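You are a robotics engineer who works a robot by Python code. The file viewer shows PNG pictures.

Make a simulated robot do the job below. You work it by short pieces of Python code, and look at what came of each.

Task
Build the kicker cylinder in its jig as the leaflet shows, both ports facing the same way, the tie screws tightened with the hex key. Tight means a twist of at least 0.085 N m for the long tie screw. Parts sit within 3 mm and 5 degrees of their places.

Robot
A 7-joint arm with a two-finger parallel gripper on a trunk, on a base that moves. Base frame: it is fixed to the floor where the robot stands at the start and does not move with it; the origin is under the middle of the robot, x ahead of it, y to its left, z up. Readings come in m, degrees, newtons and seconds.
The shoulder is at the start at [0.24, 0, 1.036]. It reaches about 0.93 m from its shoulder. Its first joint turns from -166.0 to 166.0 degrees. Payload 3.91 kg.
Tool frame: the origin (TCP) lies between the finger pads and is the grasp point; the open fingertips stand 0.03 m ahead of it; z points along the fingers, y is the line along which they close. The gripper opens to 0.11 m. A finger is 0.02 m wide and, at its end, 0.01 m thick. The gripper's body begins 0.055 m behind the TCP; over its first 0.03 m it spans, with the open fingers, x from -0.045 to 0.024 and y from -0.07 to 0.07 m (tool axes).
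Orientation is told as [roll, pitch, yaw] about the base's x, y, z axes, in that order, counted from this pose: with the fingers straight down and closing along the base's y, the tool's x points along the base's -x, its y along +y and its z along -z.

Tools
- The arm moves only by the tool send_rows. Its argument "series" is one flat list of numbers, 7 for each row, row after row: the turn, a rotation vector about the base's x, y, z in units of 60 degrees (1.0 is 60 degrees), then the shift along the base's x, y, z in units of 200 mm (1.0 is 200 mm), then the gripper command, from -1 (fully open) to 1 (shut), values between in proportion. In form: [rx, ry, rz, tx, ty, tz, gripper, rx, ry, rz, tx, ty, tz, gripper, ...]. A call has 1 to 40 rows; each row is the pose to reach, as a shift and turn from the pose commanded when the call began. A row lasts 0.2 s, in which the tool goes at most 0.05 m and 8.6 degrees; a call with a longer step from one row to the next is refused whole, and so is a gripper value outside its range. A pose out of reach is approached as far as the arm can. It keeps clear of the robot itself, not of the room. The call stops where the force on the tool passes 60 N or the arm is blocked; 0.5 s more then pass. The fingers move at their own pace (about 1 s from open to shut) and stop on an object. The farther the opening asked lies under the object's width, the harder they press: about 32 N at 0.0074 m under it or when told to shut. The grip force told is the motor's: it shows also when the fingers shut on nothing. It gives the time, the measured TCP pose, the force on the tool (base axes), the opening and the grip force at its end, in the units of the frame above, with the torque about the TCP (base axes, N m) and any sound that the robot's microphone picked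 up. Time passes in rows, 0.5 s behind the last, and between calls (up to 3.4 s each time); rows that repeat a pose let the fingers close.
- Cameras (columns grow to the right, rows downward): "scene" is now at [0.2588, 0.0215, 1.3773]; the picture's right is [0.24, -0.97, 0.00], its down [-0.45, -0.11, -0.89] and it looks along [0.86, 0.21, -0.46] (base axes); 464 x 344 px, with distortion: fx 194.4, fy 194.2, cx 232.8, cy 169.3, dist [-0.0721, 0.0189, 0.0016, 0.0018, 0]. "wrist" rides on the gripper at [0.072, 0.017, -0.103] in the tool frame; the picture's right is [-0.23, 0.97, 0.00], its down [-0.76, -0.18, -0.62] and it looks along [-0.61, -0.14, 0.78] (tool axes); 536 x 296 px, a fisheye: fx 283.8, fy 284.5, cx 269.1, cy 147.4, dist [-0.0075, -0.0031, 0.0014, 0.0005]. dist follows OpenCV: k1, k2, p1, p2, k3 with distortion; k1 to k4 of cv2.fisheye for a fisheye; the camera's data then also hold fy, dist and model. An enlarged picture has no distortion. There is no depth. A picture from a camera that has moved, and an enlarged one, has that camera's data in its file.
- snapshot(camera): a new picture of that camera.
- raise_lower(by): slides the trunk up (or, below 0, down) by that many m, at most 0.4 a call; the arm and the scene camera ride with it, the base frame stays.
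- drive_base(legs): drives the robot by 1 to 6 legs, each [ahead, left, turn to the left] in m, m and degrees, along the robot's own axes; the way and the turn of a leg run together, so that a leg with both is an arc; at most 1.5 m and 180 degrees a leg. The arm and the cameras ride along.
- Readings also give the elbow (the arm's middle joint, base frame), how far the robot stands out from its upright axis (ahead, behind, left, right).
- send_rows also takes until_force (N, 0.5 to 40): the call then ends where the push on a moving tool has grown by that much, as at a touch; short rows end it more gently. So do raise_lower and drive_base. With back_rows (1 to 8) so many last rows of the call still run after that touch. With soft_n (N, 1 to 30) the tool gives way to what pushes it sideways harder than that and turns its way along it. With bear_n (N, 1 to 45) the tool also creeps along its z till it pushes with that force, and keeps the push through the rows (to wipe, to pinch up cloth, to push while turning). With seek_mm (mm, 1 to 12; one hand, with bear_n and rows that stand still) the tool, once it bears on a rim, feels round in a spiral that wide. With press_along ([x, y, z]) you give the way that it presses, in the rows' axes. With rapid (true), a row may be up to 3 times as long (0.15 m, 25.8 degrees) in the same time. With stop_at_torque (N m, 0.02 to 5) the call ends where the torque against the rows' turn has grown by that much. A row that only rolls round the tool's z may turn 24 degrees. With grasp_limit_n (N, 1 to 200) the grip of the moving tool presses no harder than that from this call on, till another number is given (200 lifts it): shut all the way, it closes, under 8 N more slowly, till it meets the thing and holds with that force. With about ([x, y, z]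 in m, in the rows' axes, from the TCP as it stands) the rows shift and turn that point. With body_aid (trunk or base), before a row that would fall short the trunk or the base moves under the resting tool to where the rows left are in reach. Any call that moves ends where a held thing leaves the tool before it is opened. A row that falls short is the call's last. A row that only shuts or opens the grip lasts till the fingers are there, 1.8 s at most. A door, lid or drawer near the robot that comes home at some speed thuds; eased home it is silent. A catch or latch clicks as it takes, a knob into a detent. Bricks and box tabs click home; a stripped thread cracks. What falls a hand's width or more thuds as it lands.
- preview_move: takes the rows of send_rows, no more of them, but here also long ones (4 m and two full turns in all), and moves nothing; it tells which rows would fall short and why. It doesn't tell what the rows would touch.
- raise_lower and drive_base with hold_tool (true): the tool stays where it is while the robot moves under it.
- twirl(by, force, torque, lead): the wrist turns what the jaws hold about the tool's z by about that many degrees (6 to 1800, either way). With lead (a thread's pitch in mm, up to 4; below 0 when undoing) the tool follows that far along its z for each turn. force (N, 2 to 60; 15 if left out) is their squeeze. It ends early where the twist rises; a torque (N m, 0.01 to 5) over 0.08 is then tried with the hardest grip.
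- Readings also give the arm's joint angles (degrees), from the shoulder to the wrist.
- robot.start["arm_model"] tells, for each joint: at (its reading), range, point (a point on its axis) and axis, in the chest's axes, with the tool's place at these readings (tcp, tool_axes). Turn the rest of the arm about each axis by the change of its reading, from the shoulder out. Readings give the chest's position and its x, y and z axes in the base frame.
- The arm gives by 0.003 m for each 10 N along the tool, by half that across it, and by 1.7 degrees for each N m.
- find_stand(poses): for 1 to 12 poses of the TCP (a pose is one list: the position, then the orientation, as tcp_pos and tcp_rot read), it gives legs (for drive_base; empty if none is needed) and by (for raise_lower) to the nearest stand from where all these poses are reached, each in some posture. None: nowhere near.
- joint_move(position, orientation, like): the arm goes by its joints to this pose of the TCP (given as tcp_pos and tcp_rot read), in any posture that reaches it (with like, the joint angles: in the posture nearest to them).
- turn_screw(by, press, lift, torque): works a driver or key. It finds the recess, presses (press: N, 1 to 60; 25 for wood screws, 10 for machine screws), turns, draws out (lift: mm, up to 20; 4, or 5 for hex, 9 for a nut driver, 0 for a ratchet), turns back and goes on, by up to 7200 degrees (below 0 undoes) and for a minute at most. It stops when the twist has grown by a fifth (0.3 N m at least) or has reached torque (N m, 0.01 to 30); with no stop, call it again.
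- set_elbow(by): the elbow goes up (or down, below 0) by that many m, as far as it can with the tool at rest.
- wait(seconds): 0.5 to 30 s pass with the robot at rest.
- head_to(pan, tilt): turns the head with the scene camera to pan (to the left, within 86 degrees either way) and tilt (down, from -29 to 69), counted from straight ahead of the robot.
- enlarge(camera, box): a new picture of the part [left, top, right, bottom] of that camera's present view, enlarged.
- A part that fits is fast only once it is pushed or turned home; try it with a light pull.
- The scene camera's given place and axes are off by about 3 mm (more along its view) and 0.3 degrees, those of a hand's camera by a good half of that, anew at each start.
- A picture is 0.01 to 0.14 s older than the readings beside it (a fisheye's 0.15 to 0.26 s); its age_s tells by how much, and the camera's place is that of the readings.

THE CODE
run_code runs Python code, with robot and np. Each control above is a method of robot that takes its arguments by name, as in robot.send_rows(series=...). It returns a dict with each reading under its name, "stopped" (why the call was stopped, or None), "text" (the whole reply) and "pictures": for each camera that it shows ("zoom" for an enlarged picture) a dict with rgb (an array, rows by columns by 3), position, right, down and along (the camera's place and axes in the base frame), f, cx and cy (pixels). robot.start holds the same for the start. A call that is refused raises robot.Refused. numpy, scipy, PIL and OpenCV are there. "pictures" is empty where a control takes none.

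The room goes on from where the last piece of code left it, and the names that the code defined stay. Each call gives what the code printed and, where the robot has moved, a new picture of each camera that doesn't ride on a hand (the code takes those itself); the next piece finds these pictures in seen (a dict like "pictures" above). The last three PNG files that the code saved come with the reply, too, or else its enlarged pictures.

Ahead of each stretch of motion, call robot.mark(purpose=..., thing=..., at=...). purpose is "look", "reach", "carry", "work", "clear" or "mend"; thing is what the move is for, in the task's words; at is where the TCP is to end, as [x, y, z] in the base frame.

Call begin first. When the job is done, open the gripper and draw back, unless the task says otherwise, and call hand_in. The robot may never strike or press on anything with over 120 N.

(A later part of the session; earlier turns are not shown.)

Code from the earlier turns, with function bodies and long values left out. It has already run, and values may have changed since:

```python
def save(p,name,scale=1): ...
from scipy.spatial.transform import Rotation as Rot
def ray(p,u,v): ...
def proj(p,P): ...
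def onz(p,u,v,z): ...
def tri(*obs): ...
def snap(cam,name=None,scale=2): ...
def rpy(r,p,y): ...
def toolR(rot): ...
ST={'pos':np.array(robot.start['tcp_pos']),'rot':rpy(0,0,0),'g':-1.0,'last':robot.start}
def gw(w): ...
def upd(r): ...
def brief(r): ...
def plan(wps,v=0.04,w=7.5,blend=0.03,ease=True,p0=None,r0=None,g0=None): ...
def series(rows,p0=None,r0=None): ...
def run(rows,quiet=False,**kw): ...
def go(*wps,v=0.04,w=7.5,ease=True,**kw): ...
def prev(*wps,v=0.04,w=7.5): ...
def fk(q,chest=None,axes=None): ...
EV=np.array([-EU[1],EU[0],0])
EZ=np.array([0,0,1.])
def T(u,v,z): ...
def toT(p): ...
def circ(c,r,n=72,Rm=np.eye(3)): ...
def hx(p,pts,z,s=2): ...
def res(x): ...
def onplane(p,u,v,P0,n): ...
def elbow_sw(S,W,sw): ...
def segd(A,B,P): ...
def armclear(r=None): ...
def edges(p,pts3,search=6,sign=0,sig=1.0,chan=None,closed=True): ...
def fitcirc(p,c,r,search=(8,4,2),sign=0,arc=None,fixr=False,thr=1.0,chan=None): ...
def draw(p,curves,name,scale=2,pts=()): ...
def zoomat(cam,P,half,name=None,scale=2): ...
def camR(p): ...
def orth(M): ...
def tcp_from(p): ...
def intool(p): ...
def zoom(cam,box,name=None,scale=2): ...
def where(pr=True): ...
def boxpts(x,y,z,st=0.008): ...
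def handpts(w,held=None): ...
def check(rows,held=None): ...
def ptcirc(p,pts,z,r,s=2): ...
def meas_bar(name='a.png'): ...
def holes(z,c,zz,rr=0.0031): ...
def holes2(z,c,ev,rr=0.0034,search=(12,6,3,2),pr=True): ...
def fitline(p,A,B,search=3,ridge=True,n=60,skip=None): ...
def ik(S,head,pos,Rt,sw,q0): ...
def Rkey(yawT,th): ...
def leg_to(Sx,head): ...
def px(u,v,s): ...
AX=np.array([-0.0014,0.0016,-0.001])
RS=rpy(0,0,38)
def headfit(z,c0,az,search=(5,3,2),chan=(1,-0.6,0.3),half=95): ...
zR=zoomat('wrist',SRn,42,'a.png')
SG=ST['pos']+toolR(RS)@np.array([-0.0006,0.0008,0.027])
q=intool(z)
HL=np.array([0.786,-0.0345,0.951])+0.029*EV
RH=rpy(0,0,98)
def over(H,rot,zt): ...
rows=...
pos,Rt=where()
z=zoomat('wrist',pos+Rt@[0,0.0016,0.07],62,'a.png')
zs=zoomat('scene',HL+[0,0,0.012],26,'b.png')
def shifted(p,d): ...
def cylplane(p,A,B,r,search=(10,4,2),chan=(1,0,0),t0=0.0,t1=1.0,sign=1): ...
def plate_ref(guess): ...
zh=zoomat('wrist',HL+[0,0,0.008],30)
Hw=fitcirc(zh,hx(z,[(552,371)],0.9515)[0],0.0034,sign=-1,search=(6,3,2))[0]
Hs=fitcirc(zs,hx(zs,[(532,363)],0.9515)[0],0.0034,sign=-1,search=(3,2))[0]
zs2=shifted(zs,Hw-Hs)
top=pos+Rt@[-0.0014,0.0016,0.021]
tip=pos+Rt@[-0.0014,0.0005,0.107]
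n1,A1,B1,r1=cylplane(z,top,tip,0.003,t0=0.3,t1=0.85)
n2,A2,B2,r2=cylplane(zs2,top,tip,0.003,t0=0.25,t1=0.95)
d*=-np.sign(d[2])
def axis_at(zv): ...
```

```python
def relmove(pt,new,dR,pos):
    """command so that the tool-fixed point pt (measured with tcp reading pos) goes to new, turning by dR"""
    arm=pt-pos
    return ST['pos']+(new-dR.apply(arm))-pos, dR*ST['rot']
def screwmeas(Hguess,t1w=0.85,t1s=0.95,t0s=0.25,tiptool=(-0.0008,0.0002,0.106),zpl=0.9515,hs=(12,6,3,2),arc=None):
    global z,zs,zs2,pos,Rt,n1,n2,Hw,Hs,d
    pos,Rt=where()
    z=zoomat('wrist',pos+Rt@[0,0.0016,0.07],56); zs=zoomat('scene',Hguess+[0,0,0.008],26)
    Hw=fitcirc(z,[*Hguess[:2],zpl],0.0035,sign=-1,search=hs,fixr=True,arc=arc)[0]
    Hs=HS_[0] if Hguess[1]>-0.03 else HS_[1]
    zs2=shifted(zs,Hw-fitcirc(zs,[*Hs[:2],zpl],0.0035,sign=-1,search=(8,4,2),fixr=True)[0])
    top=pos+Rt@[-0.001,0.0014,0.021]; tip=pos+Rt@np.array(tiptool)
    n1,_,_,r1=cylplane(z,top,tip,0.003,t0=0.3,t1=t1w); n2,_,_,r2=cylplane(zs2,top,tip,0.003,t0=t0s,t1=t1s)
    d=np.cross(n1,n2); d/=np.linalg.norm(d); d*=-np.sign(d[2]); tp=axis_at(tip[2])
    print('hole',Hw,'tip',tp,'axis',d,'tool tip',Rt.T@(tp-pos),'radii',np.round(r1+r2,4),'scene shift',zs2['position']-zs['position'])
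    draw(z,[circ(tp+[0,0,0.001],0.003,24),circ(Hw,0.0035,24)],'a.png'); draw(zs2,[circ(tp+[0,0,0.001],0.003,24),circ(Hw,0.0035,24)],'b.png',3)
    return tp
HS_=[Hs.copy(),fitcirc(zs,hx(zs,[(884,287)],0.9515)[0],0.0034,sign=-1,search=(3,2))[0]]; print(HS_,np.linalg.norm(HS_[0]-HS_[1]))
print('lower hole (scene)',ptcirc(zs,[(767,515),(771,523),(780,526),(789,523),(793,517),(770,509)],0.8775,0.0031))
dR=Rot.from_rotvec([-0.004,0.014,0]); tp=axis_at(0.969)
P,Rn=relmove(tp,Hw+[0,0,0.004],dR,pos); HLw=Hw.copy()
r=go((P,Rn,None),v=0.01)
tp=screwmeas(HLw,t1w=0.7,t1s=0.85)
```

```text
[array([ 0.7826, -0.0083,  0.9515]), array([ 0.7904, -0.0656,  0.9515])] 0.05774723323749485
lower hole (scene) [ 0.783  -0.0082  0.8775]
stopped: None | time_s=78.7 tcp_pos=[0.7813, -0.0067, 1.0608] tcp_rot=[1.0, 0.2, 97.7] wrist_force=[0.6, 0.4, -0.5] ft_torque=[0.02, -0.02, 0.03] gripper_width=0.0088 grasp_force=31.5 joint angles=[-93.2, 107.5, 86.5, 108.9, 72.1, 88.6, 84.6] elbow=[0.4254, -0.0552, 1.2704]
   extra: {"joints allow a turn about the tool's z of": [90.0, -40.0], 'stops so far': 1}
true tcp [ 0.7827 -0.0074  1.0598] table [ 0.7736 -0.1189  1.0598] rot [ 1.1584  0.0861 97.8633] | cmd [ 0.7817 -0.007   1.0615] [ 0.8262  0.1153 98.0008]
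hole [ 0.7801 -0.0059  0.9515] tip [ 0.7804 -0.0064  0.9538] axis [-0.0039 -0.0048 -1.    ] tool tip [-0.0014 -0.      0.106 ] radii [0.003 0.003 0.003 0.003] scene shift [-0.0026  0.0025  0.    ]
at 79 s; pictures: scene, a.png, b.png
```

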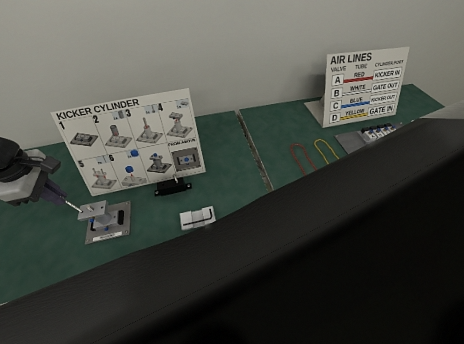

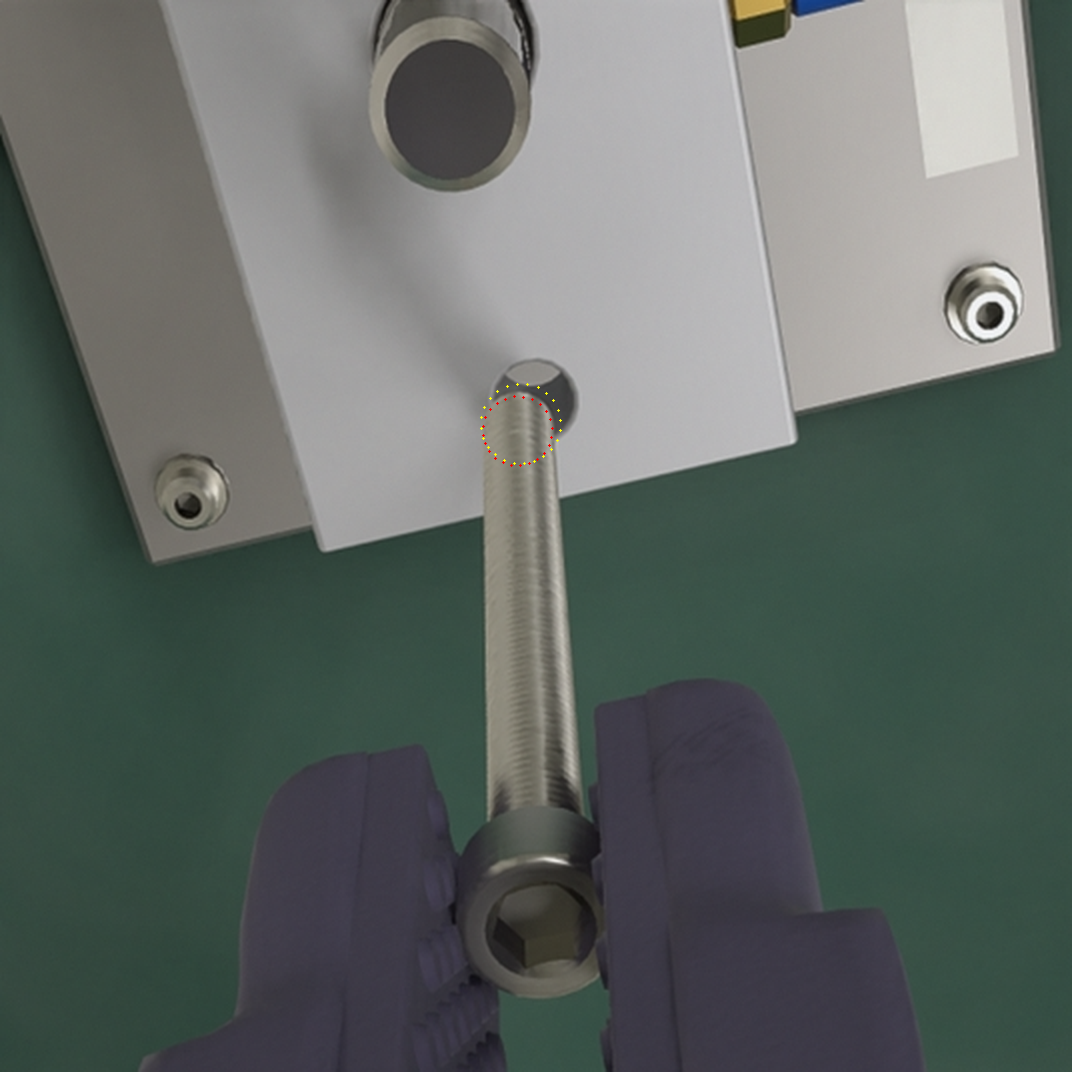

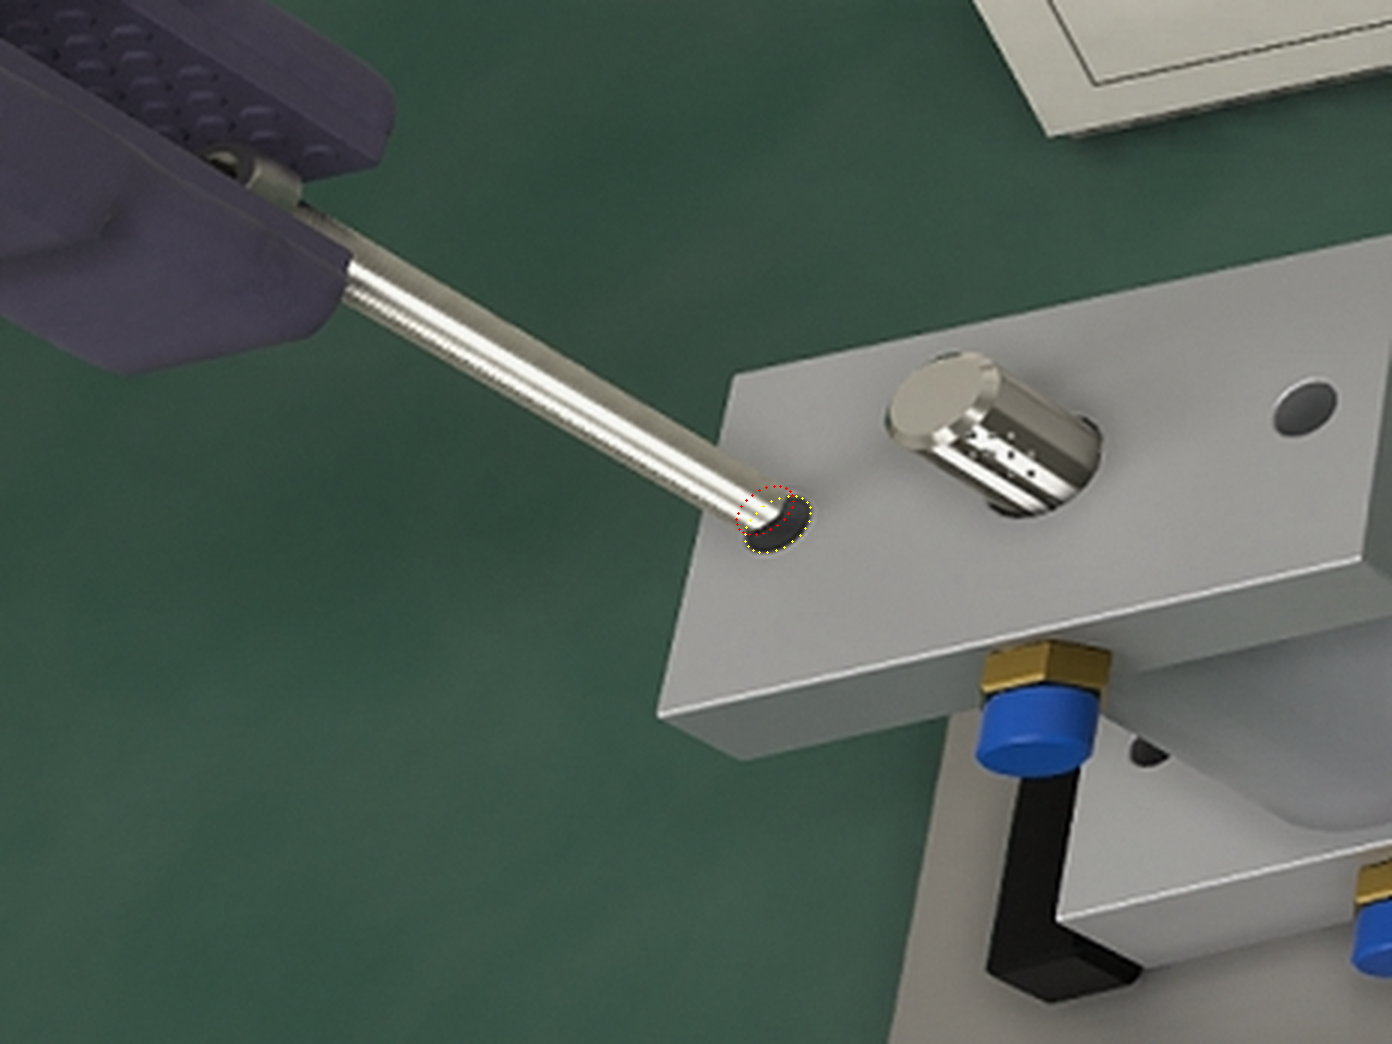

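```python
g=hx(z,[(536,402)],0.9515)[0]
print('width',np.linalg.norm(np.subtract(*hx(z,[(321,551),(798,442)],0.9515))))
tp=screwmeas(g,t1w=0.7,t1s=0.85,hs=(2,),arc=(150,340))
```

```text
width 0.04353384650021631
true tcp [ 0.7827 -0.0074  1.0598] table [ 0.7736 -0.1189  1.0598] rot [ 1.1584  0.0861 97.8633] | cmd [ 0.7817 -0.007   1.0615] [ 0.8262  0.1153 98.0008]
hole [ 0.7786 -0.008   0.9515] tip [ 0.7804 -0.0062  0.9538] axis [-0.0039 -0.0043 -1.    ] tool tip [-0.0017 -0.      0.106 ] radii [0.003 0.003 0.003 0.003] scene shift [-0.0041  0.0003  0.    ]
at 79 s; pictures: a.png, b.png
```

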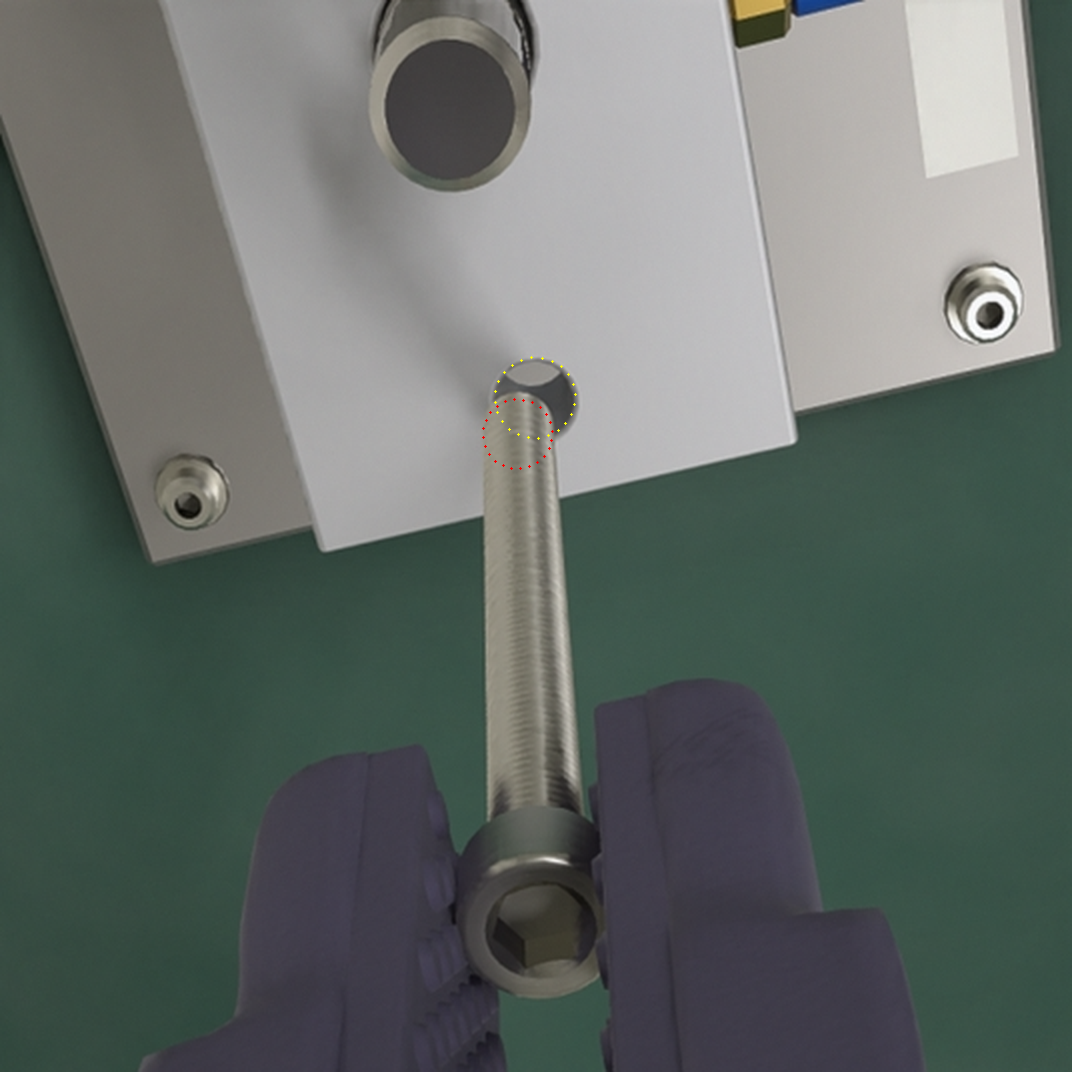

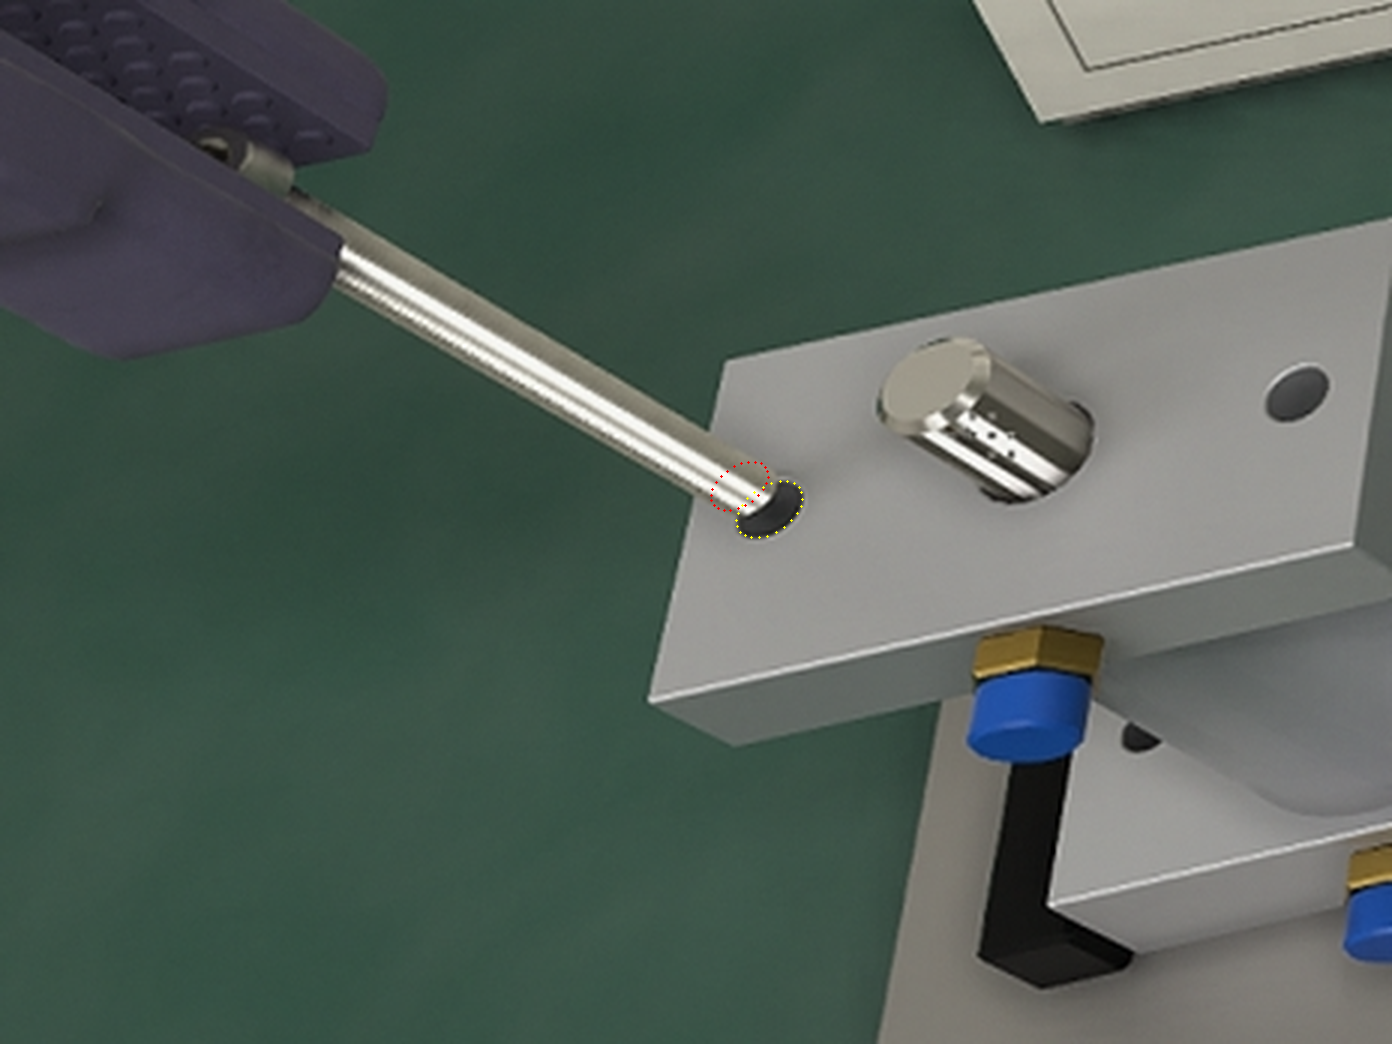

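```python
zt=zoomat('wrist',Hw,22); zst=zoomat('scene',HS_[0],14)
save(zt,'a.png',2); save(zst,'b.png',2.5)
print(tri((z,*px(518.5,427,2)),(zs2,*px(751,493,3))),Hw)
```

```text
(array([ 0.7803, -0.0062,  0.9529]), [4.747592611088568e-05, 4.747592611100127e-05]) [ 0.7786 -0.008   0.9515]
at 79 s; pictures: a.png, b.png
```

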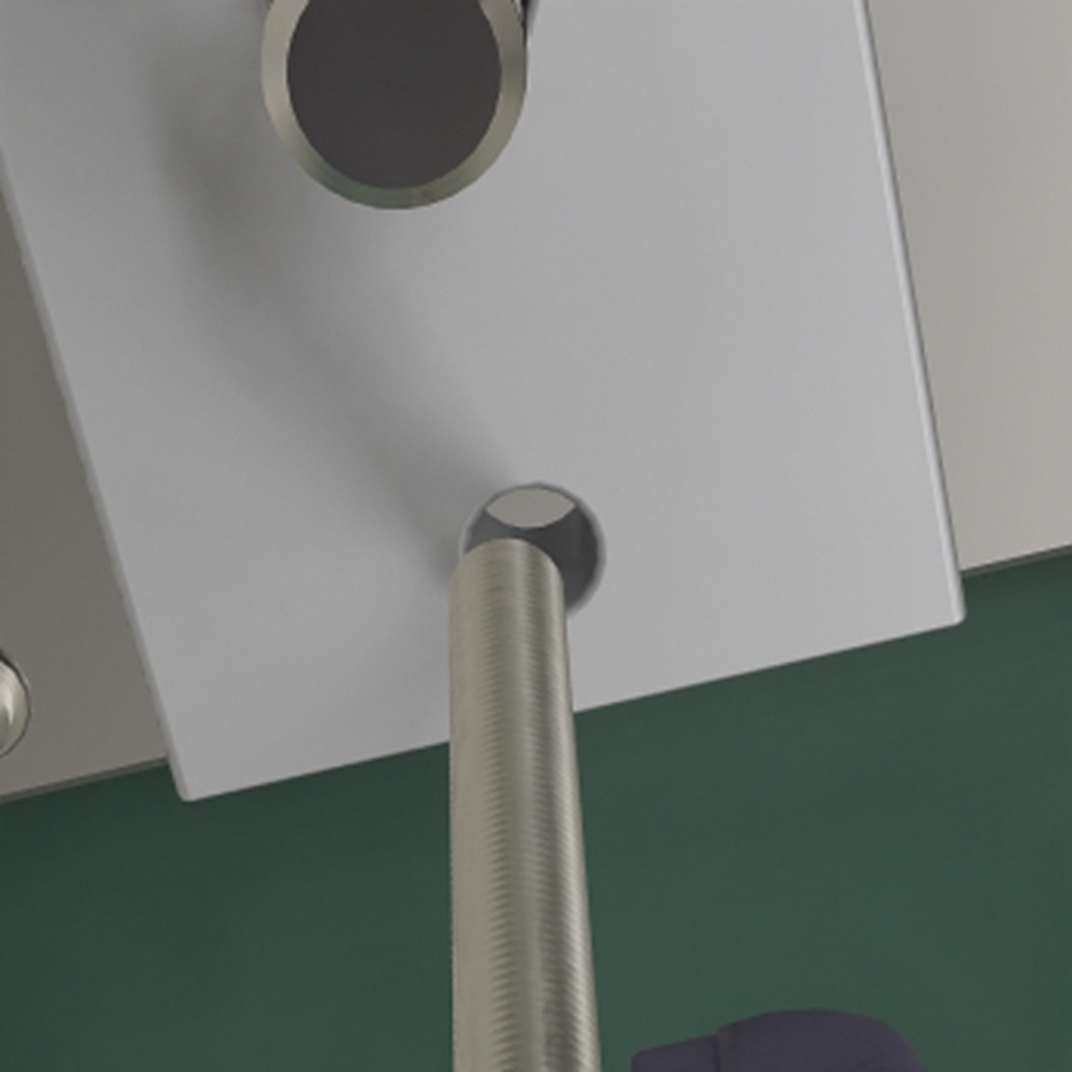

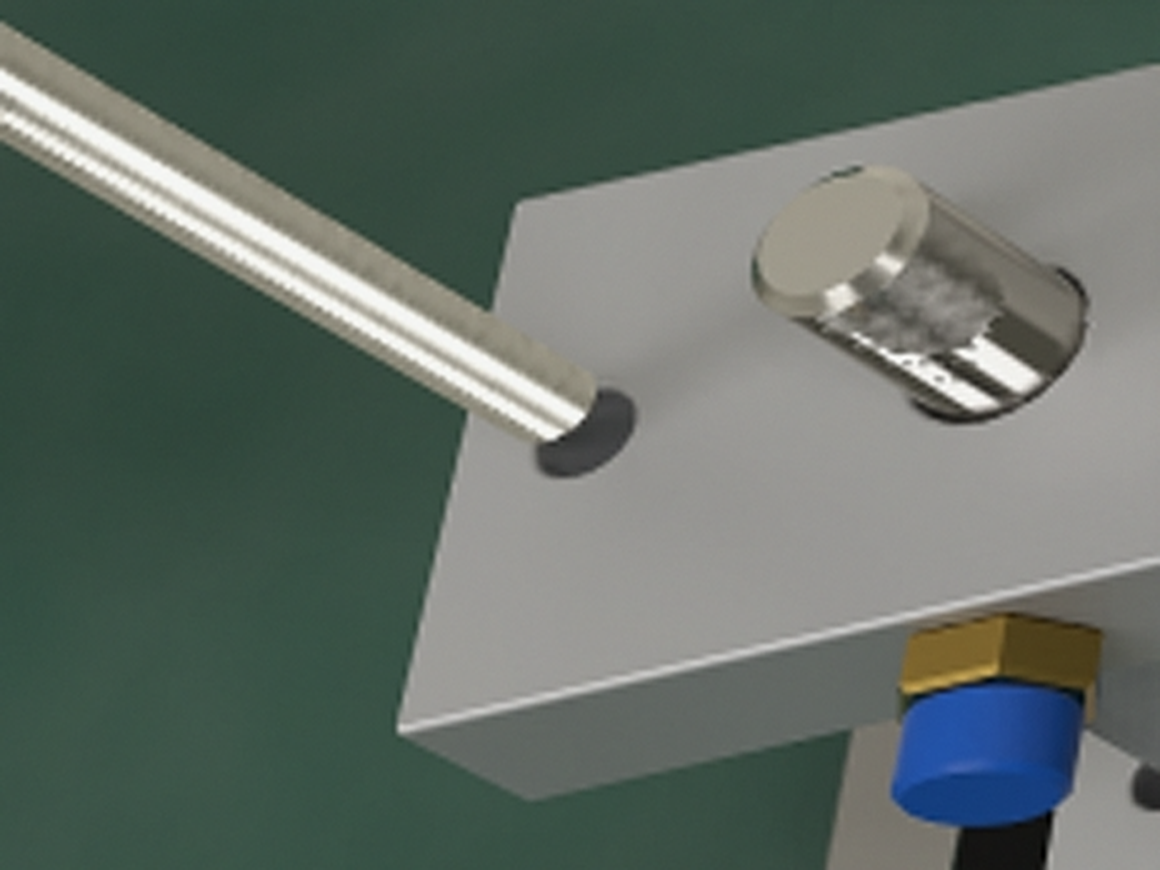

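```python
TIPT=Rt.T@(np.array([0.7803,-0.0062,0.9529])-pos); print(TIPT)
def nudge(dp,dR=None,n=2,**kw):
    p0=ST['pos'].copy(); r0=ST['rot']; dv=np.zeros(3) if dR is None else dR.as_rotvec()
    return run([(p0+np.array(dp)*(k+1)/n,Rot.from_rotvec(dv*(k+1)/n)*r0,ST['g']) for k in range(n)],**kw)
r=nudge([-0.0016,-0.0016,0.0]); pos,Rt=where()
zt=zoomat('wrist',Hw,22,'a.png'); zst=zoomat('scene',HS_[0],14,'b.png',2.5)
```

```text
[-0.0016  0.      0.1069]
stopped: None | time_s=79.3 tcp_pos=[0.7817, -0.0083, 1.0606] tcp_rot=[1.0, 0.1, 97.7] wrist_force=[0.1, -0.7, -0.7] ft_torque=[-0.03, 0.0, 0.02] gripper_width=0.0088 grasp_force=31.8 joint angles=[-93.2, 107.6, 86.4, 109.1, 72.0, 88.6, 84.4] elbow=[0.4279, -0.0541, 1.2723]
   extra: {"joints allow a turn about the tool's z of": [90.0, -40.0], 'stops so far': 1}
true tcp [ 0.7828 -0.0084  1.0601] table [ 0.7736 -0.12    1.0601] rot [ 1.0429  0.0654 97.8923] | cmd [ 0.7801 -0.0086  1.0615] [ 0.8262  0.1153 98.0008]
at 79 s; pictures: scene, a.png, b.png
```

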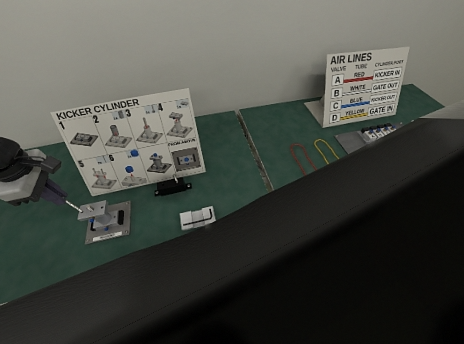

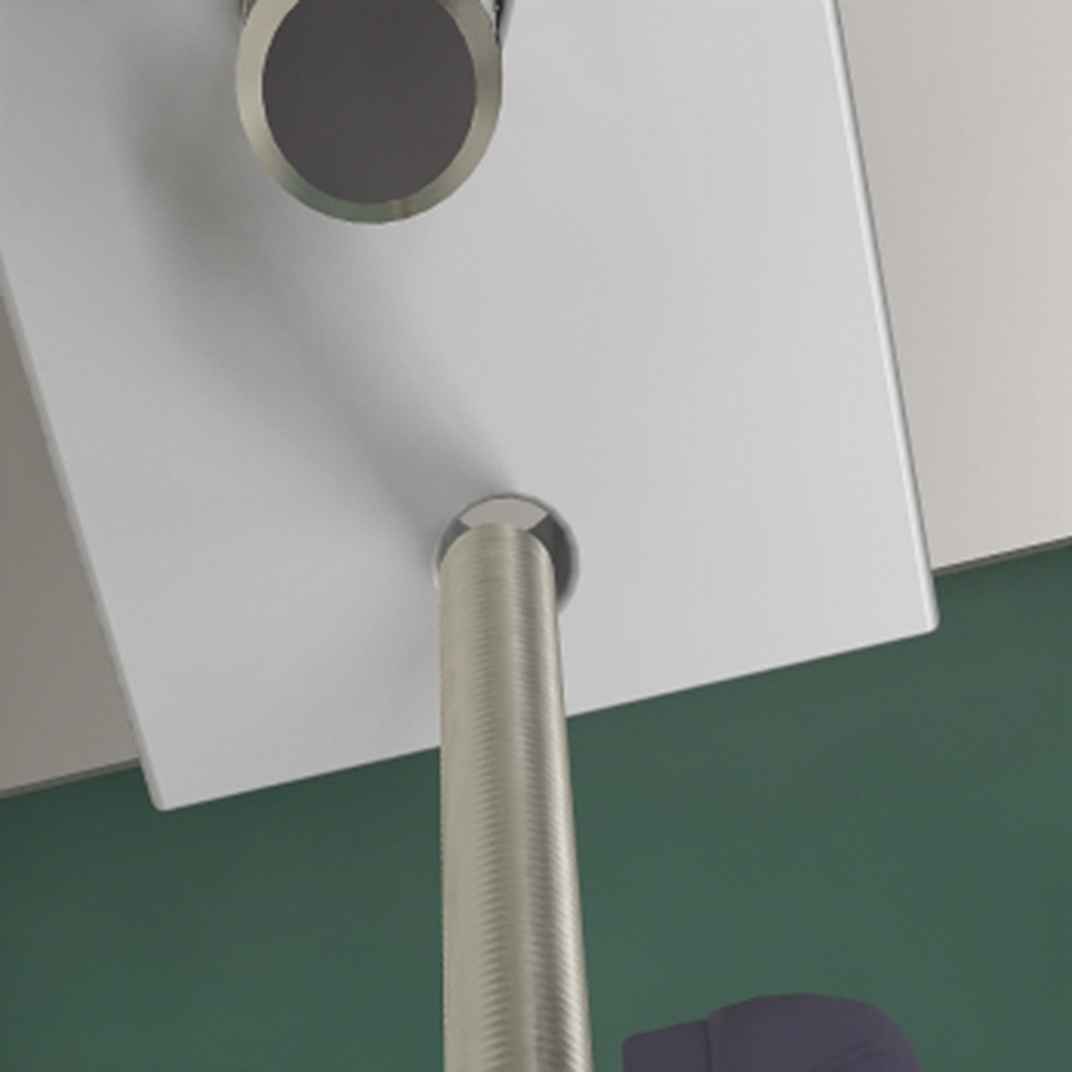

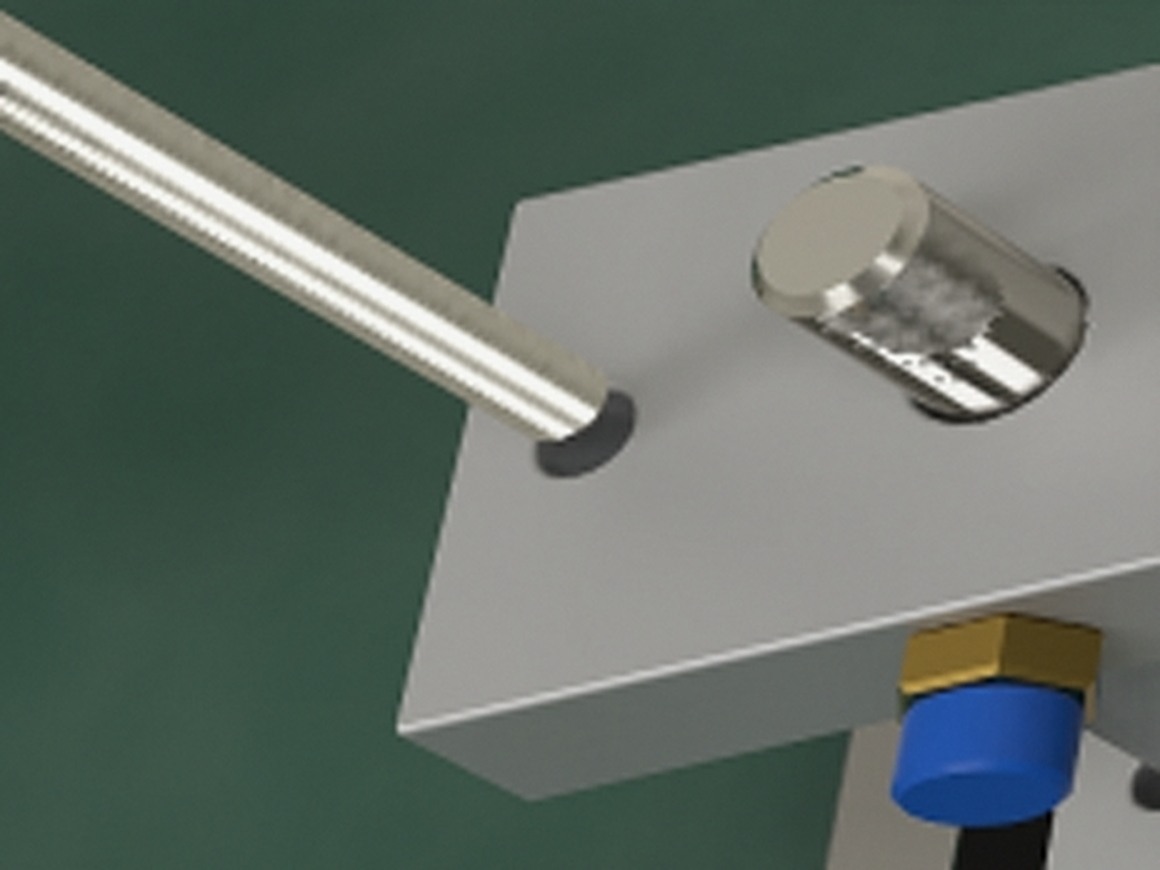

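```python
def reltip(zw_,hw,tw,zs_,hs,ts,zpl=0.9515,sw=2,ss=2.5):
    Hw_=hx(zw_,[hw],zpl,sw)[0]; Hs_=hx(zs_,[hs],zpl,ss)[0]
    X,e=tri((zw_,*px(*tw,sw)),(shifted(zs_,Hw_-Hs_),*px(*ts,ss))); print('tip-hole mm',(X-Hw_)*1000,'res',e[0]*1000); return X-Hw_
dd=reltip(zt,(507,563),(497,580),zst,(586,432),(564,402))
p=ST['pos']-[dd[0],dd[1],0]; p_line=p.copy(); Rn=ST['rot']; z_touch=p[2]-dd[2]
ds=[0.0005,0.0015,0.003,0.005,0.008,0.012,0.016,0.02,0.025,0.03,0.035,0.04,0.045,0.05,0.055,0.06,0.065,0.069,0.071]
r=run([(p-[0,0,d_],Rn,1.0) for d_ in ds],until_force=4); pos,Rt=where()
zt=zoomat('wrist',HL,70,'a.png'); zst=zoomat('scene',HS_[0]-[0,0,0.05],18,'b.png',2.5)
```

```text
tip-hole mm [ 0.6195 -0.6287  3.9657] res 0.10059817252469803
stopped: None | time_s=83.6 tcp_pos=[0.7786, -0.0077, 0.9911] tcp_rot=[1.0, 0.1, 97.7] wrist_force=[0.1, 0.1, -0.4] ft_torque=[0.01, -0.02, -0.02] gripper_width=0.0088 grasp_force=31.6 joint angles=[-92.9, 102.8, 93.3, 111.4, 79.0, 83.3, 83.0] elbow=[0.4243, -0.0483, 1.2358]
   extra: {"joints allow a turn about the tool's z of": [90.0, -120.0], 'stops so far': 1}
true tcp [ 0.7801 -0.0065  0.991 ] table [ 0.7712 -0.1177  0.991 ] rot [ 1.1313  0.1374 97.8156] | cmd [ 0.7795 -0.008   0.9905] [ 0.8262  0.1153 98.0008]
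at 84 s; pictures: scene, a.png, b.png
```

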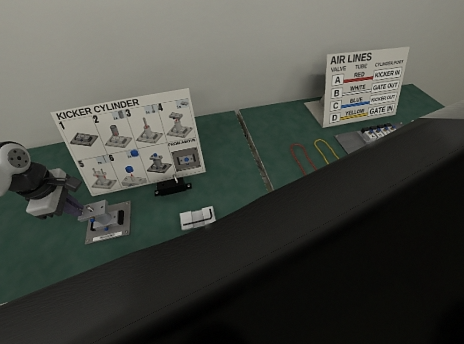

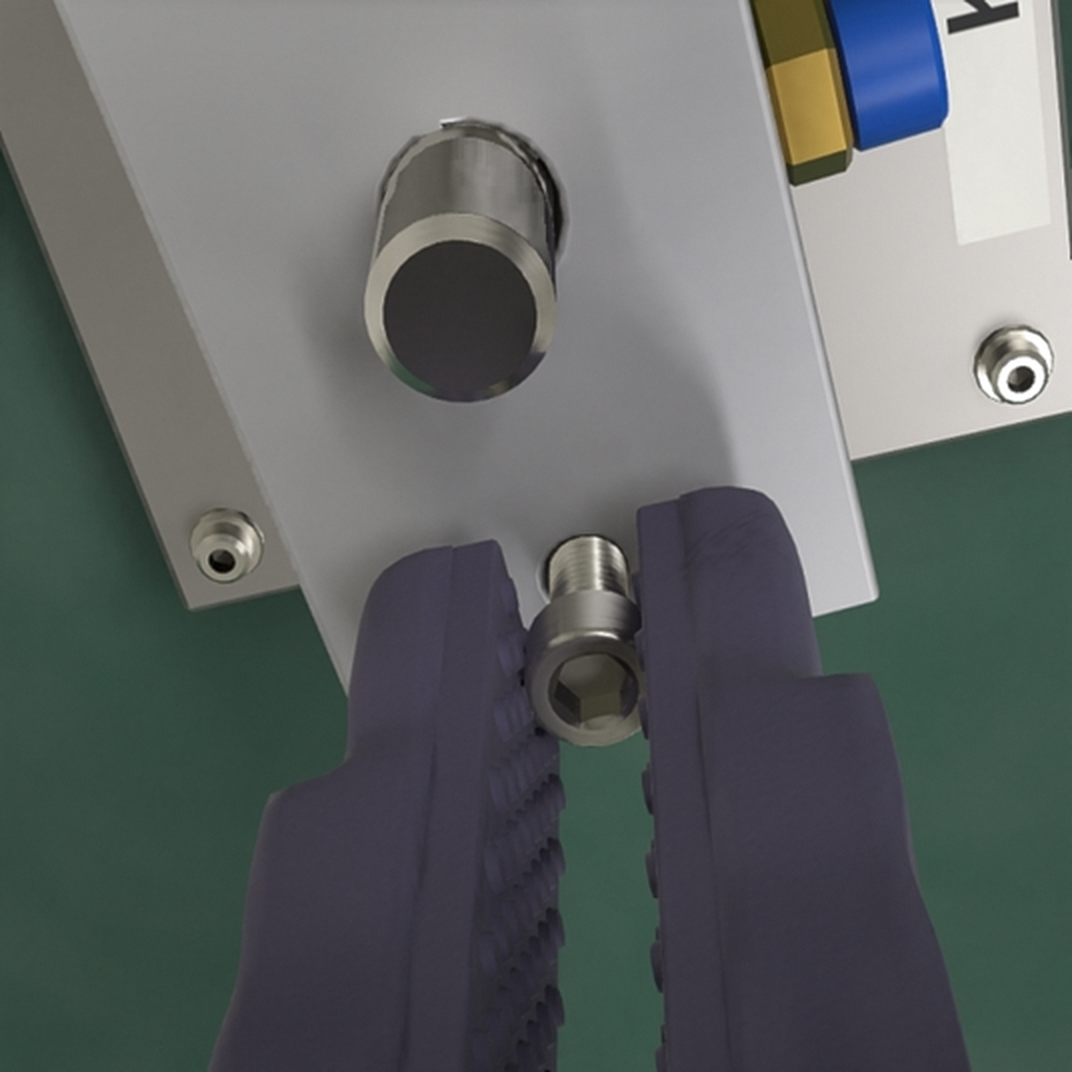

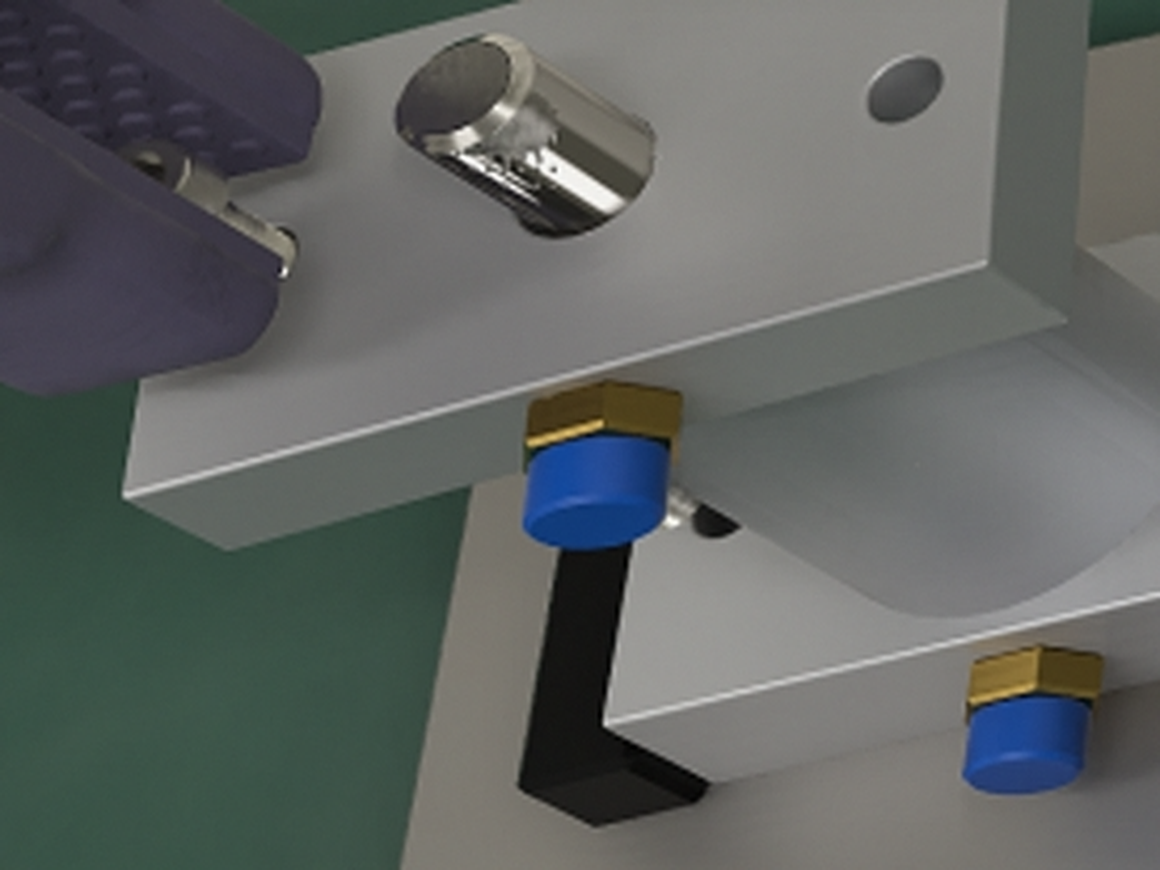

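```python
LH=np.array([*HS_[0][:2],0.8775])
zl0=zoomat('scene',LH,9); LHs=fitcirc(zl0,[0.783,-0.0082,0.8775],0.0031,sign=-1,search=(6,3,2),arc=(100,250),fixr=True)[0]; print(LHs)
draw(zl0,[circ(LHs,0.0031,36),circ(LHs+[0,0,0.007],0.003,36)],'c.png')
p=ST['pos'].copy()
r=run([(p-[0,0,d_],Rn,1.0) for d_ in (0.002,0.004,0.005,0.006,0.007,0.008,0.009,0.010)],until_force=3); pos,Rt=where()
zl1=zoomat('scene',LH,9); draw(zl1,[circ(LHs,0.0031,36)],'b.png')
zt=zoomat('wrist',HL,70,'a.png')
```

```text
[ 0.7826 -0.0082  0.8775]
stopped: stopped in row 6: the force on the tool changed by as much as was asked; the commanded pose now lies on the row's line, as far along as the tool got | time_s=85.4 tcp_pos=[0.7814, -0.0059, 0.9831] tcp_rot=[0.6, 0.0, 97.8] wrist_force=[4.4, 1.9, -0.6] ft_torque=[0.0, -0.03, -0.01] gripper_width=0.0088 grasp_force=32.3 joint angles=[-92.7, 102.2, 94.0, 111.5, 80.0, 82.5, 82.8] elbow=[0.4267, -0.0473, 1.2313]
   extra: {"joints allow a turn about the tool's z of": [90.0, -140.0], 'stops so far': 1, 'stopped in row 6': "the force on the tool changed by as much as was asked; the commanded pose now lies on the row's line, as far along as the tool got"}
true tcp [ 0.7816 -0.0069  0.9825] table [ 0.7726 -0.1183  0.9825] rot [ 0.7291  0.0461 97.7409] | cmd [ 0.7814 -0.0059  0.9831] [ 0.6  0.  97.8]
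at 85 s; pictures: scene, c.png, b.png, a.png
```

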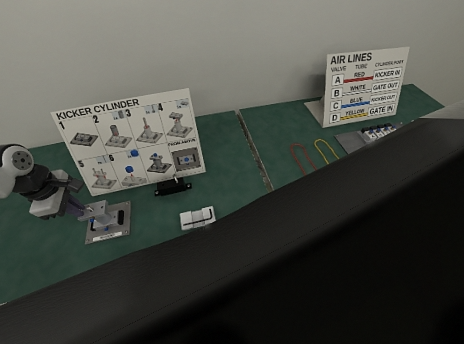

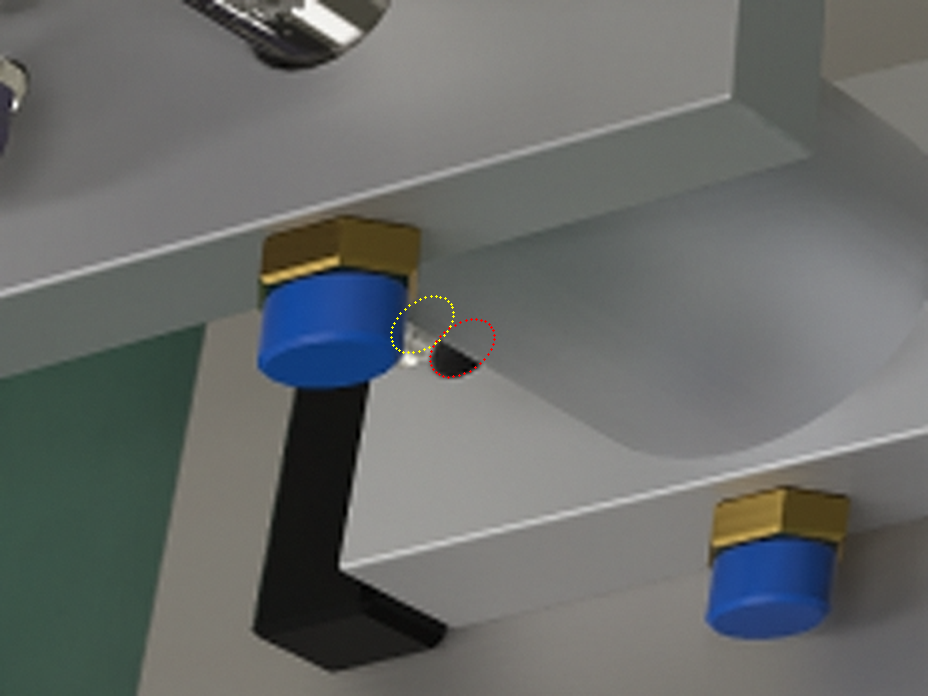

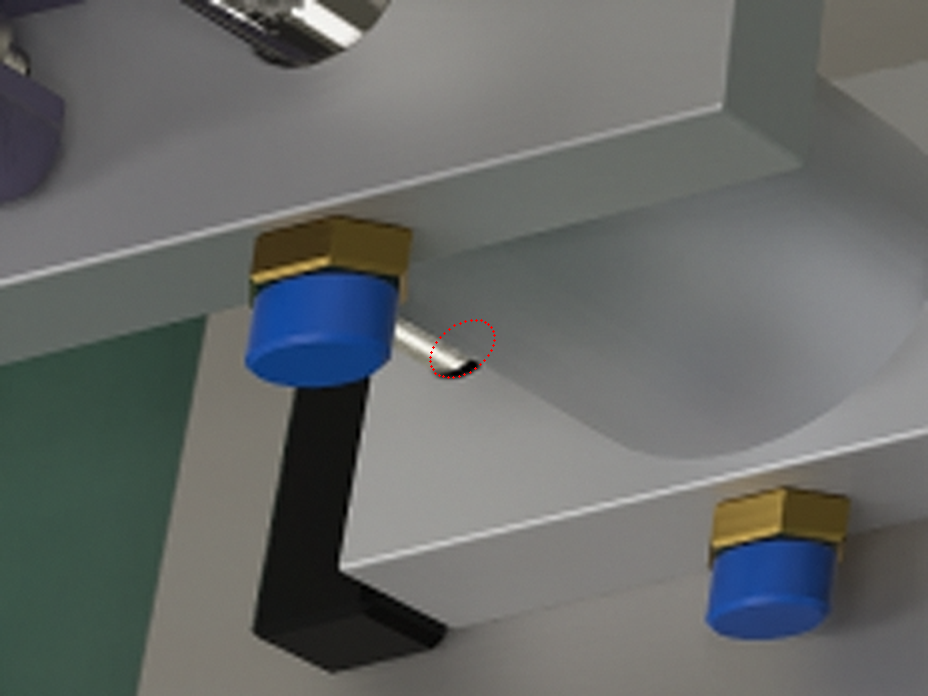

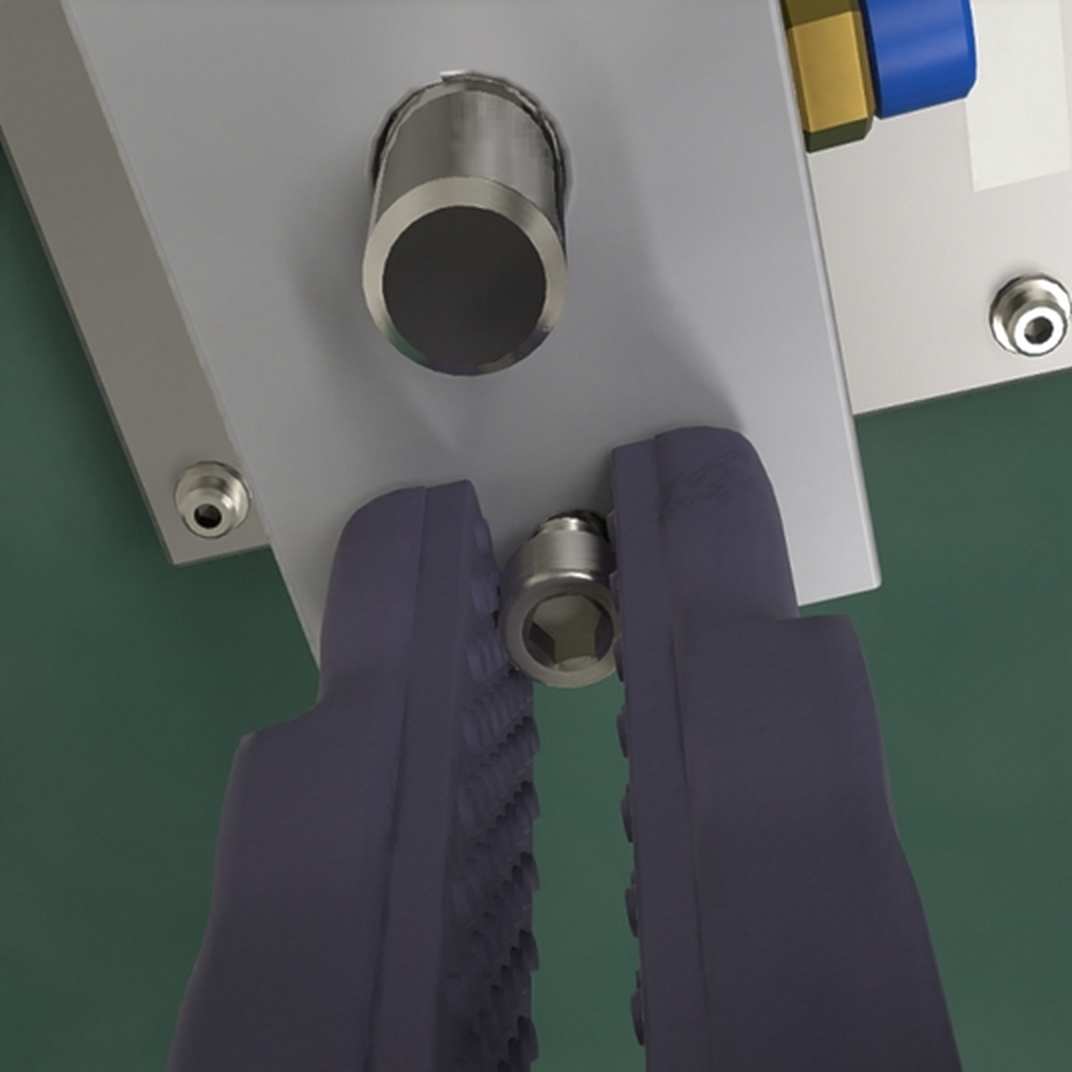

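```python
ST['pos']=np.array([p_line[0],p_line[1],0.9829]); ST['rot']=Rn
robot.mark(purpose='work',thing='tie screw',at=[0.7812,-0.007,0.9825])
p=ST['pos'].copy(); rows=[]
for k in range(1,11):
    a=min(1,k/3); rows.append((p+a*np.array([0.0016,0.0009,0])-[0,0,0.00002*k],rpy(0.8262*(1-a),0.1153*(1-a),98-8*k),1.0))
rows+= [rows[-1]]*2
r=run(rows,stop_at_torque=0.15); pos,Rt=where()
zt=zoom('wrist',[140,10,340,210],'a.png')
zl1=zoomat('scene',HS_[0]-[0,0.02,0.03],20,'b.png')
```

```text
stopped: None | time_s=87.8 tcp_pos=[0.7826, -0.0072, 0.9837] tcp_rot=[0.1, -0.2, 17.8] wrist_force=[5.5, -0.4, 0.4] ft_torque=[0.02, -0.16, 0.0] gripper_width=0.0088 grasp_force=32.3 joint angles=[-93.2, 98.2, 91.2, 112.0, 83.0, 85.6, 162.1] elbow=[0.4213, -0.0423, 1.2109]
   extra: {'mean force': [5.19, -0.12, -0.14], "joints allow a turn about the tool's z of": [10.0, -230.0], 'stops so far': 1}
true tcp [ 0.7826 -0.0074  0.9828] table [ 0.7736 -0.119   0.9828] rot [ 0.0929 -0.2885 17.7045] | cmd [ 0.7811 -0.0071  0.9827] [ 0.  0. 18.]
at 88 s; pictures: scene, a.png, b.png
```

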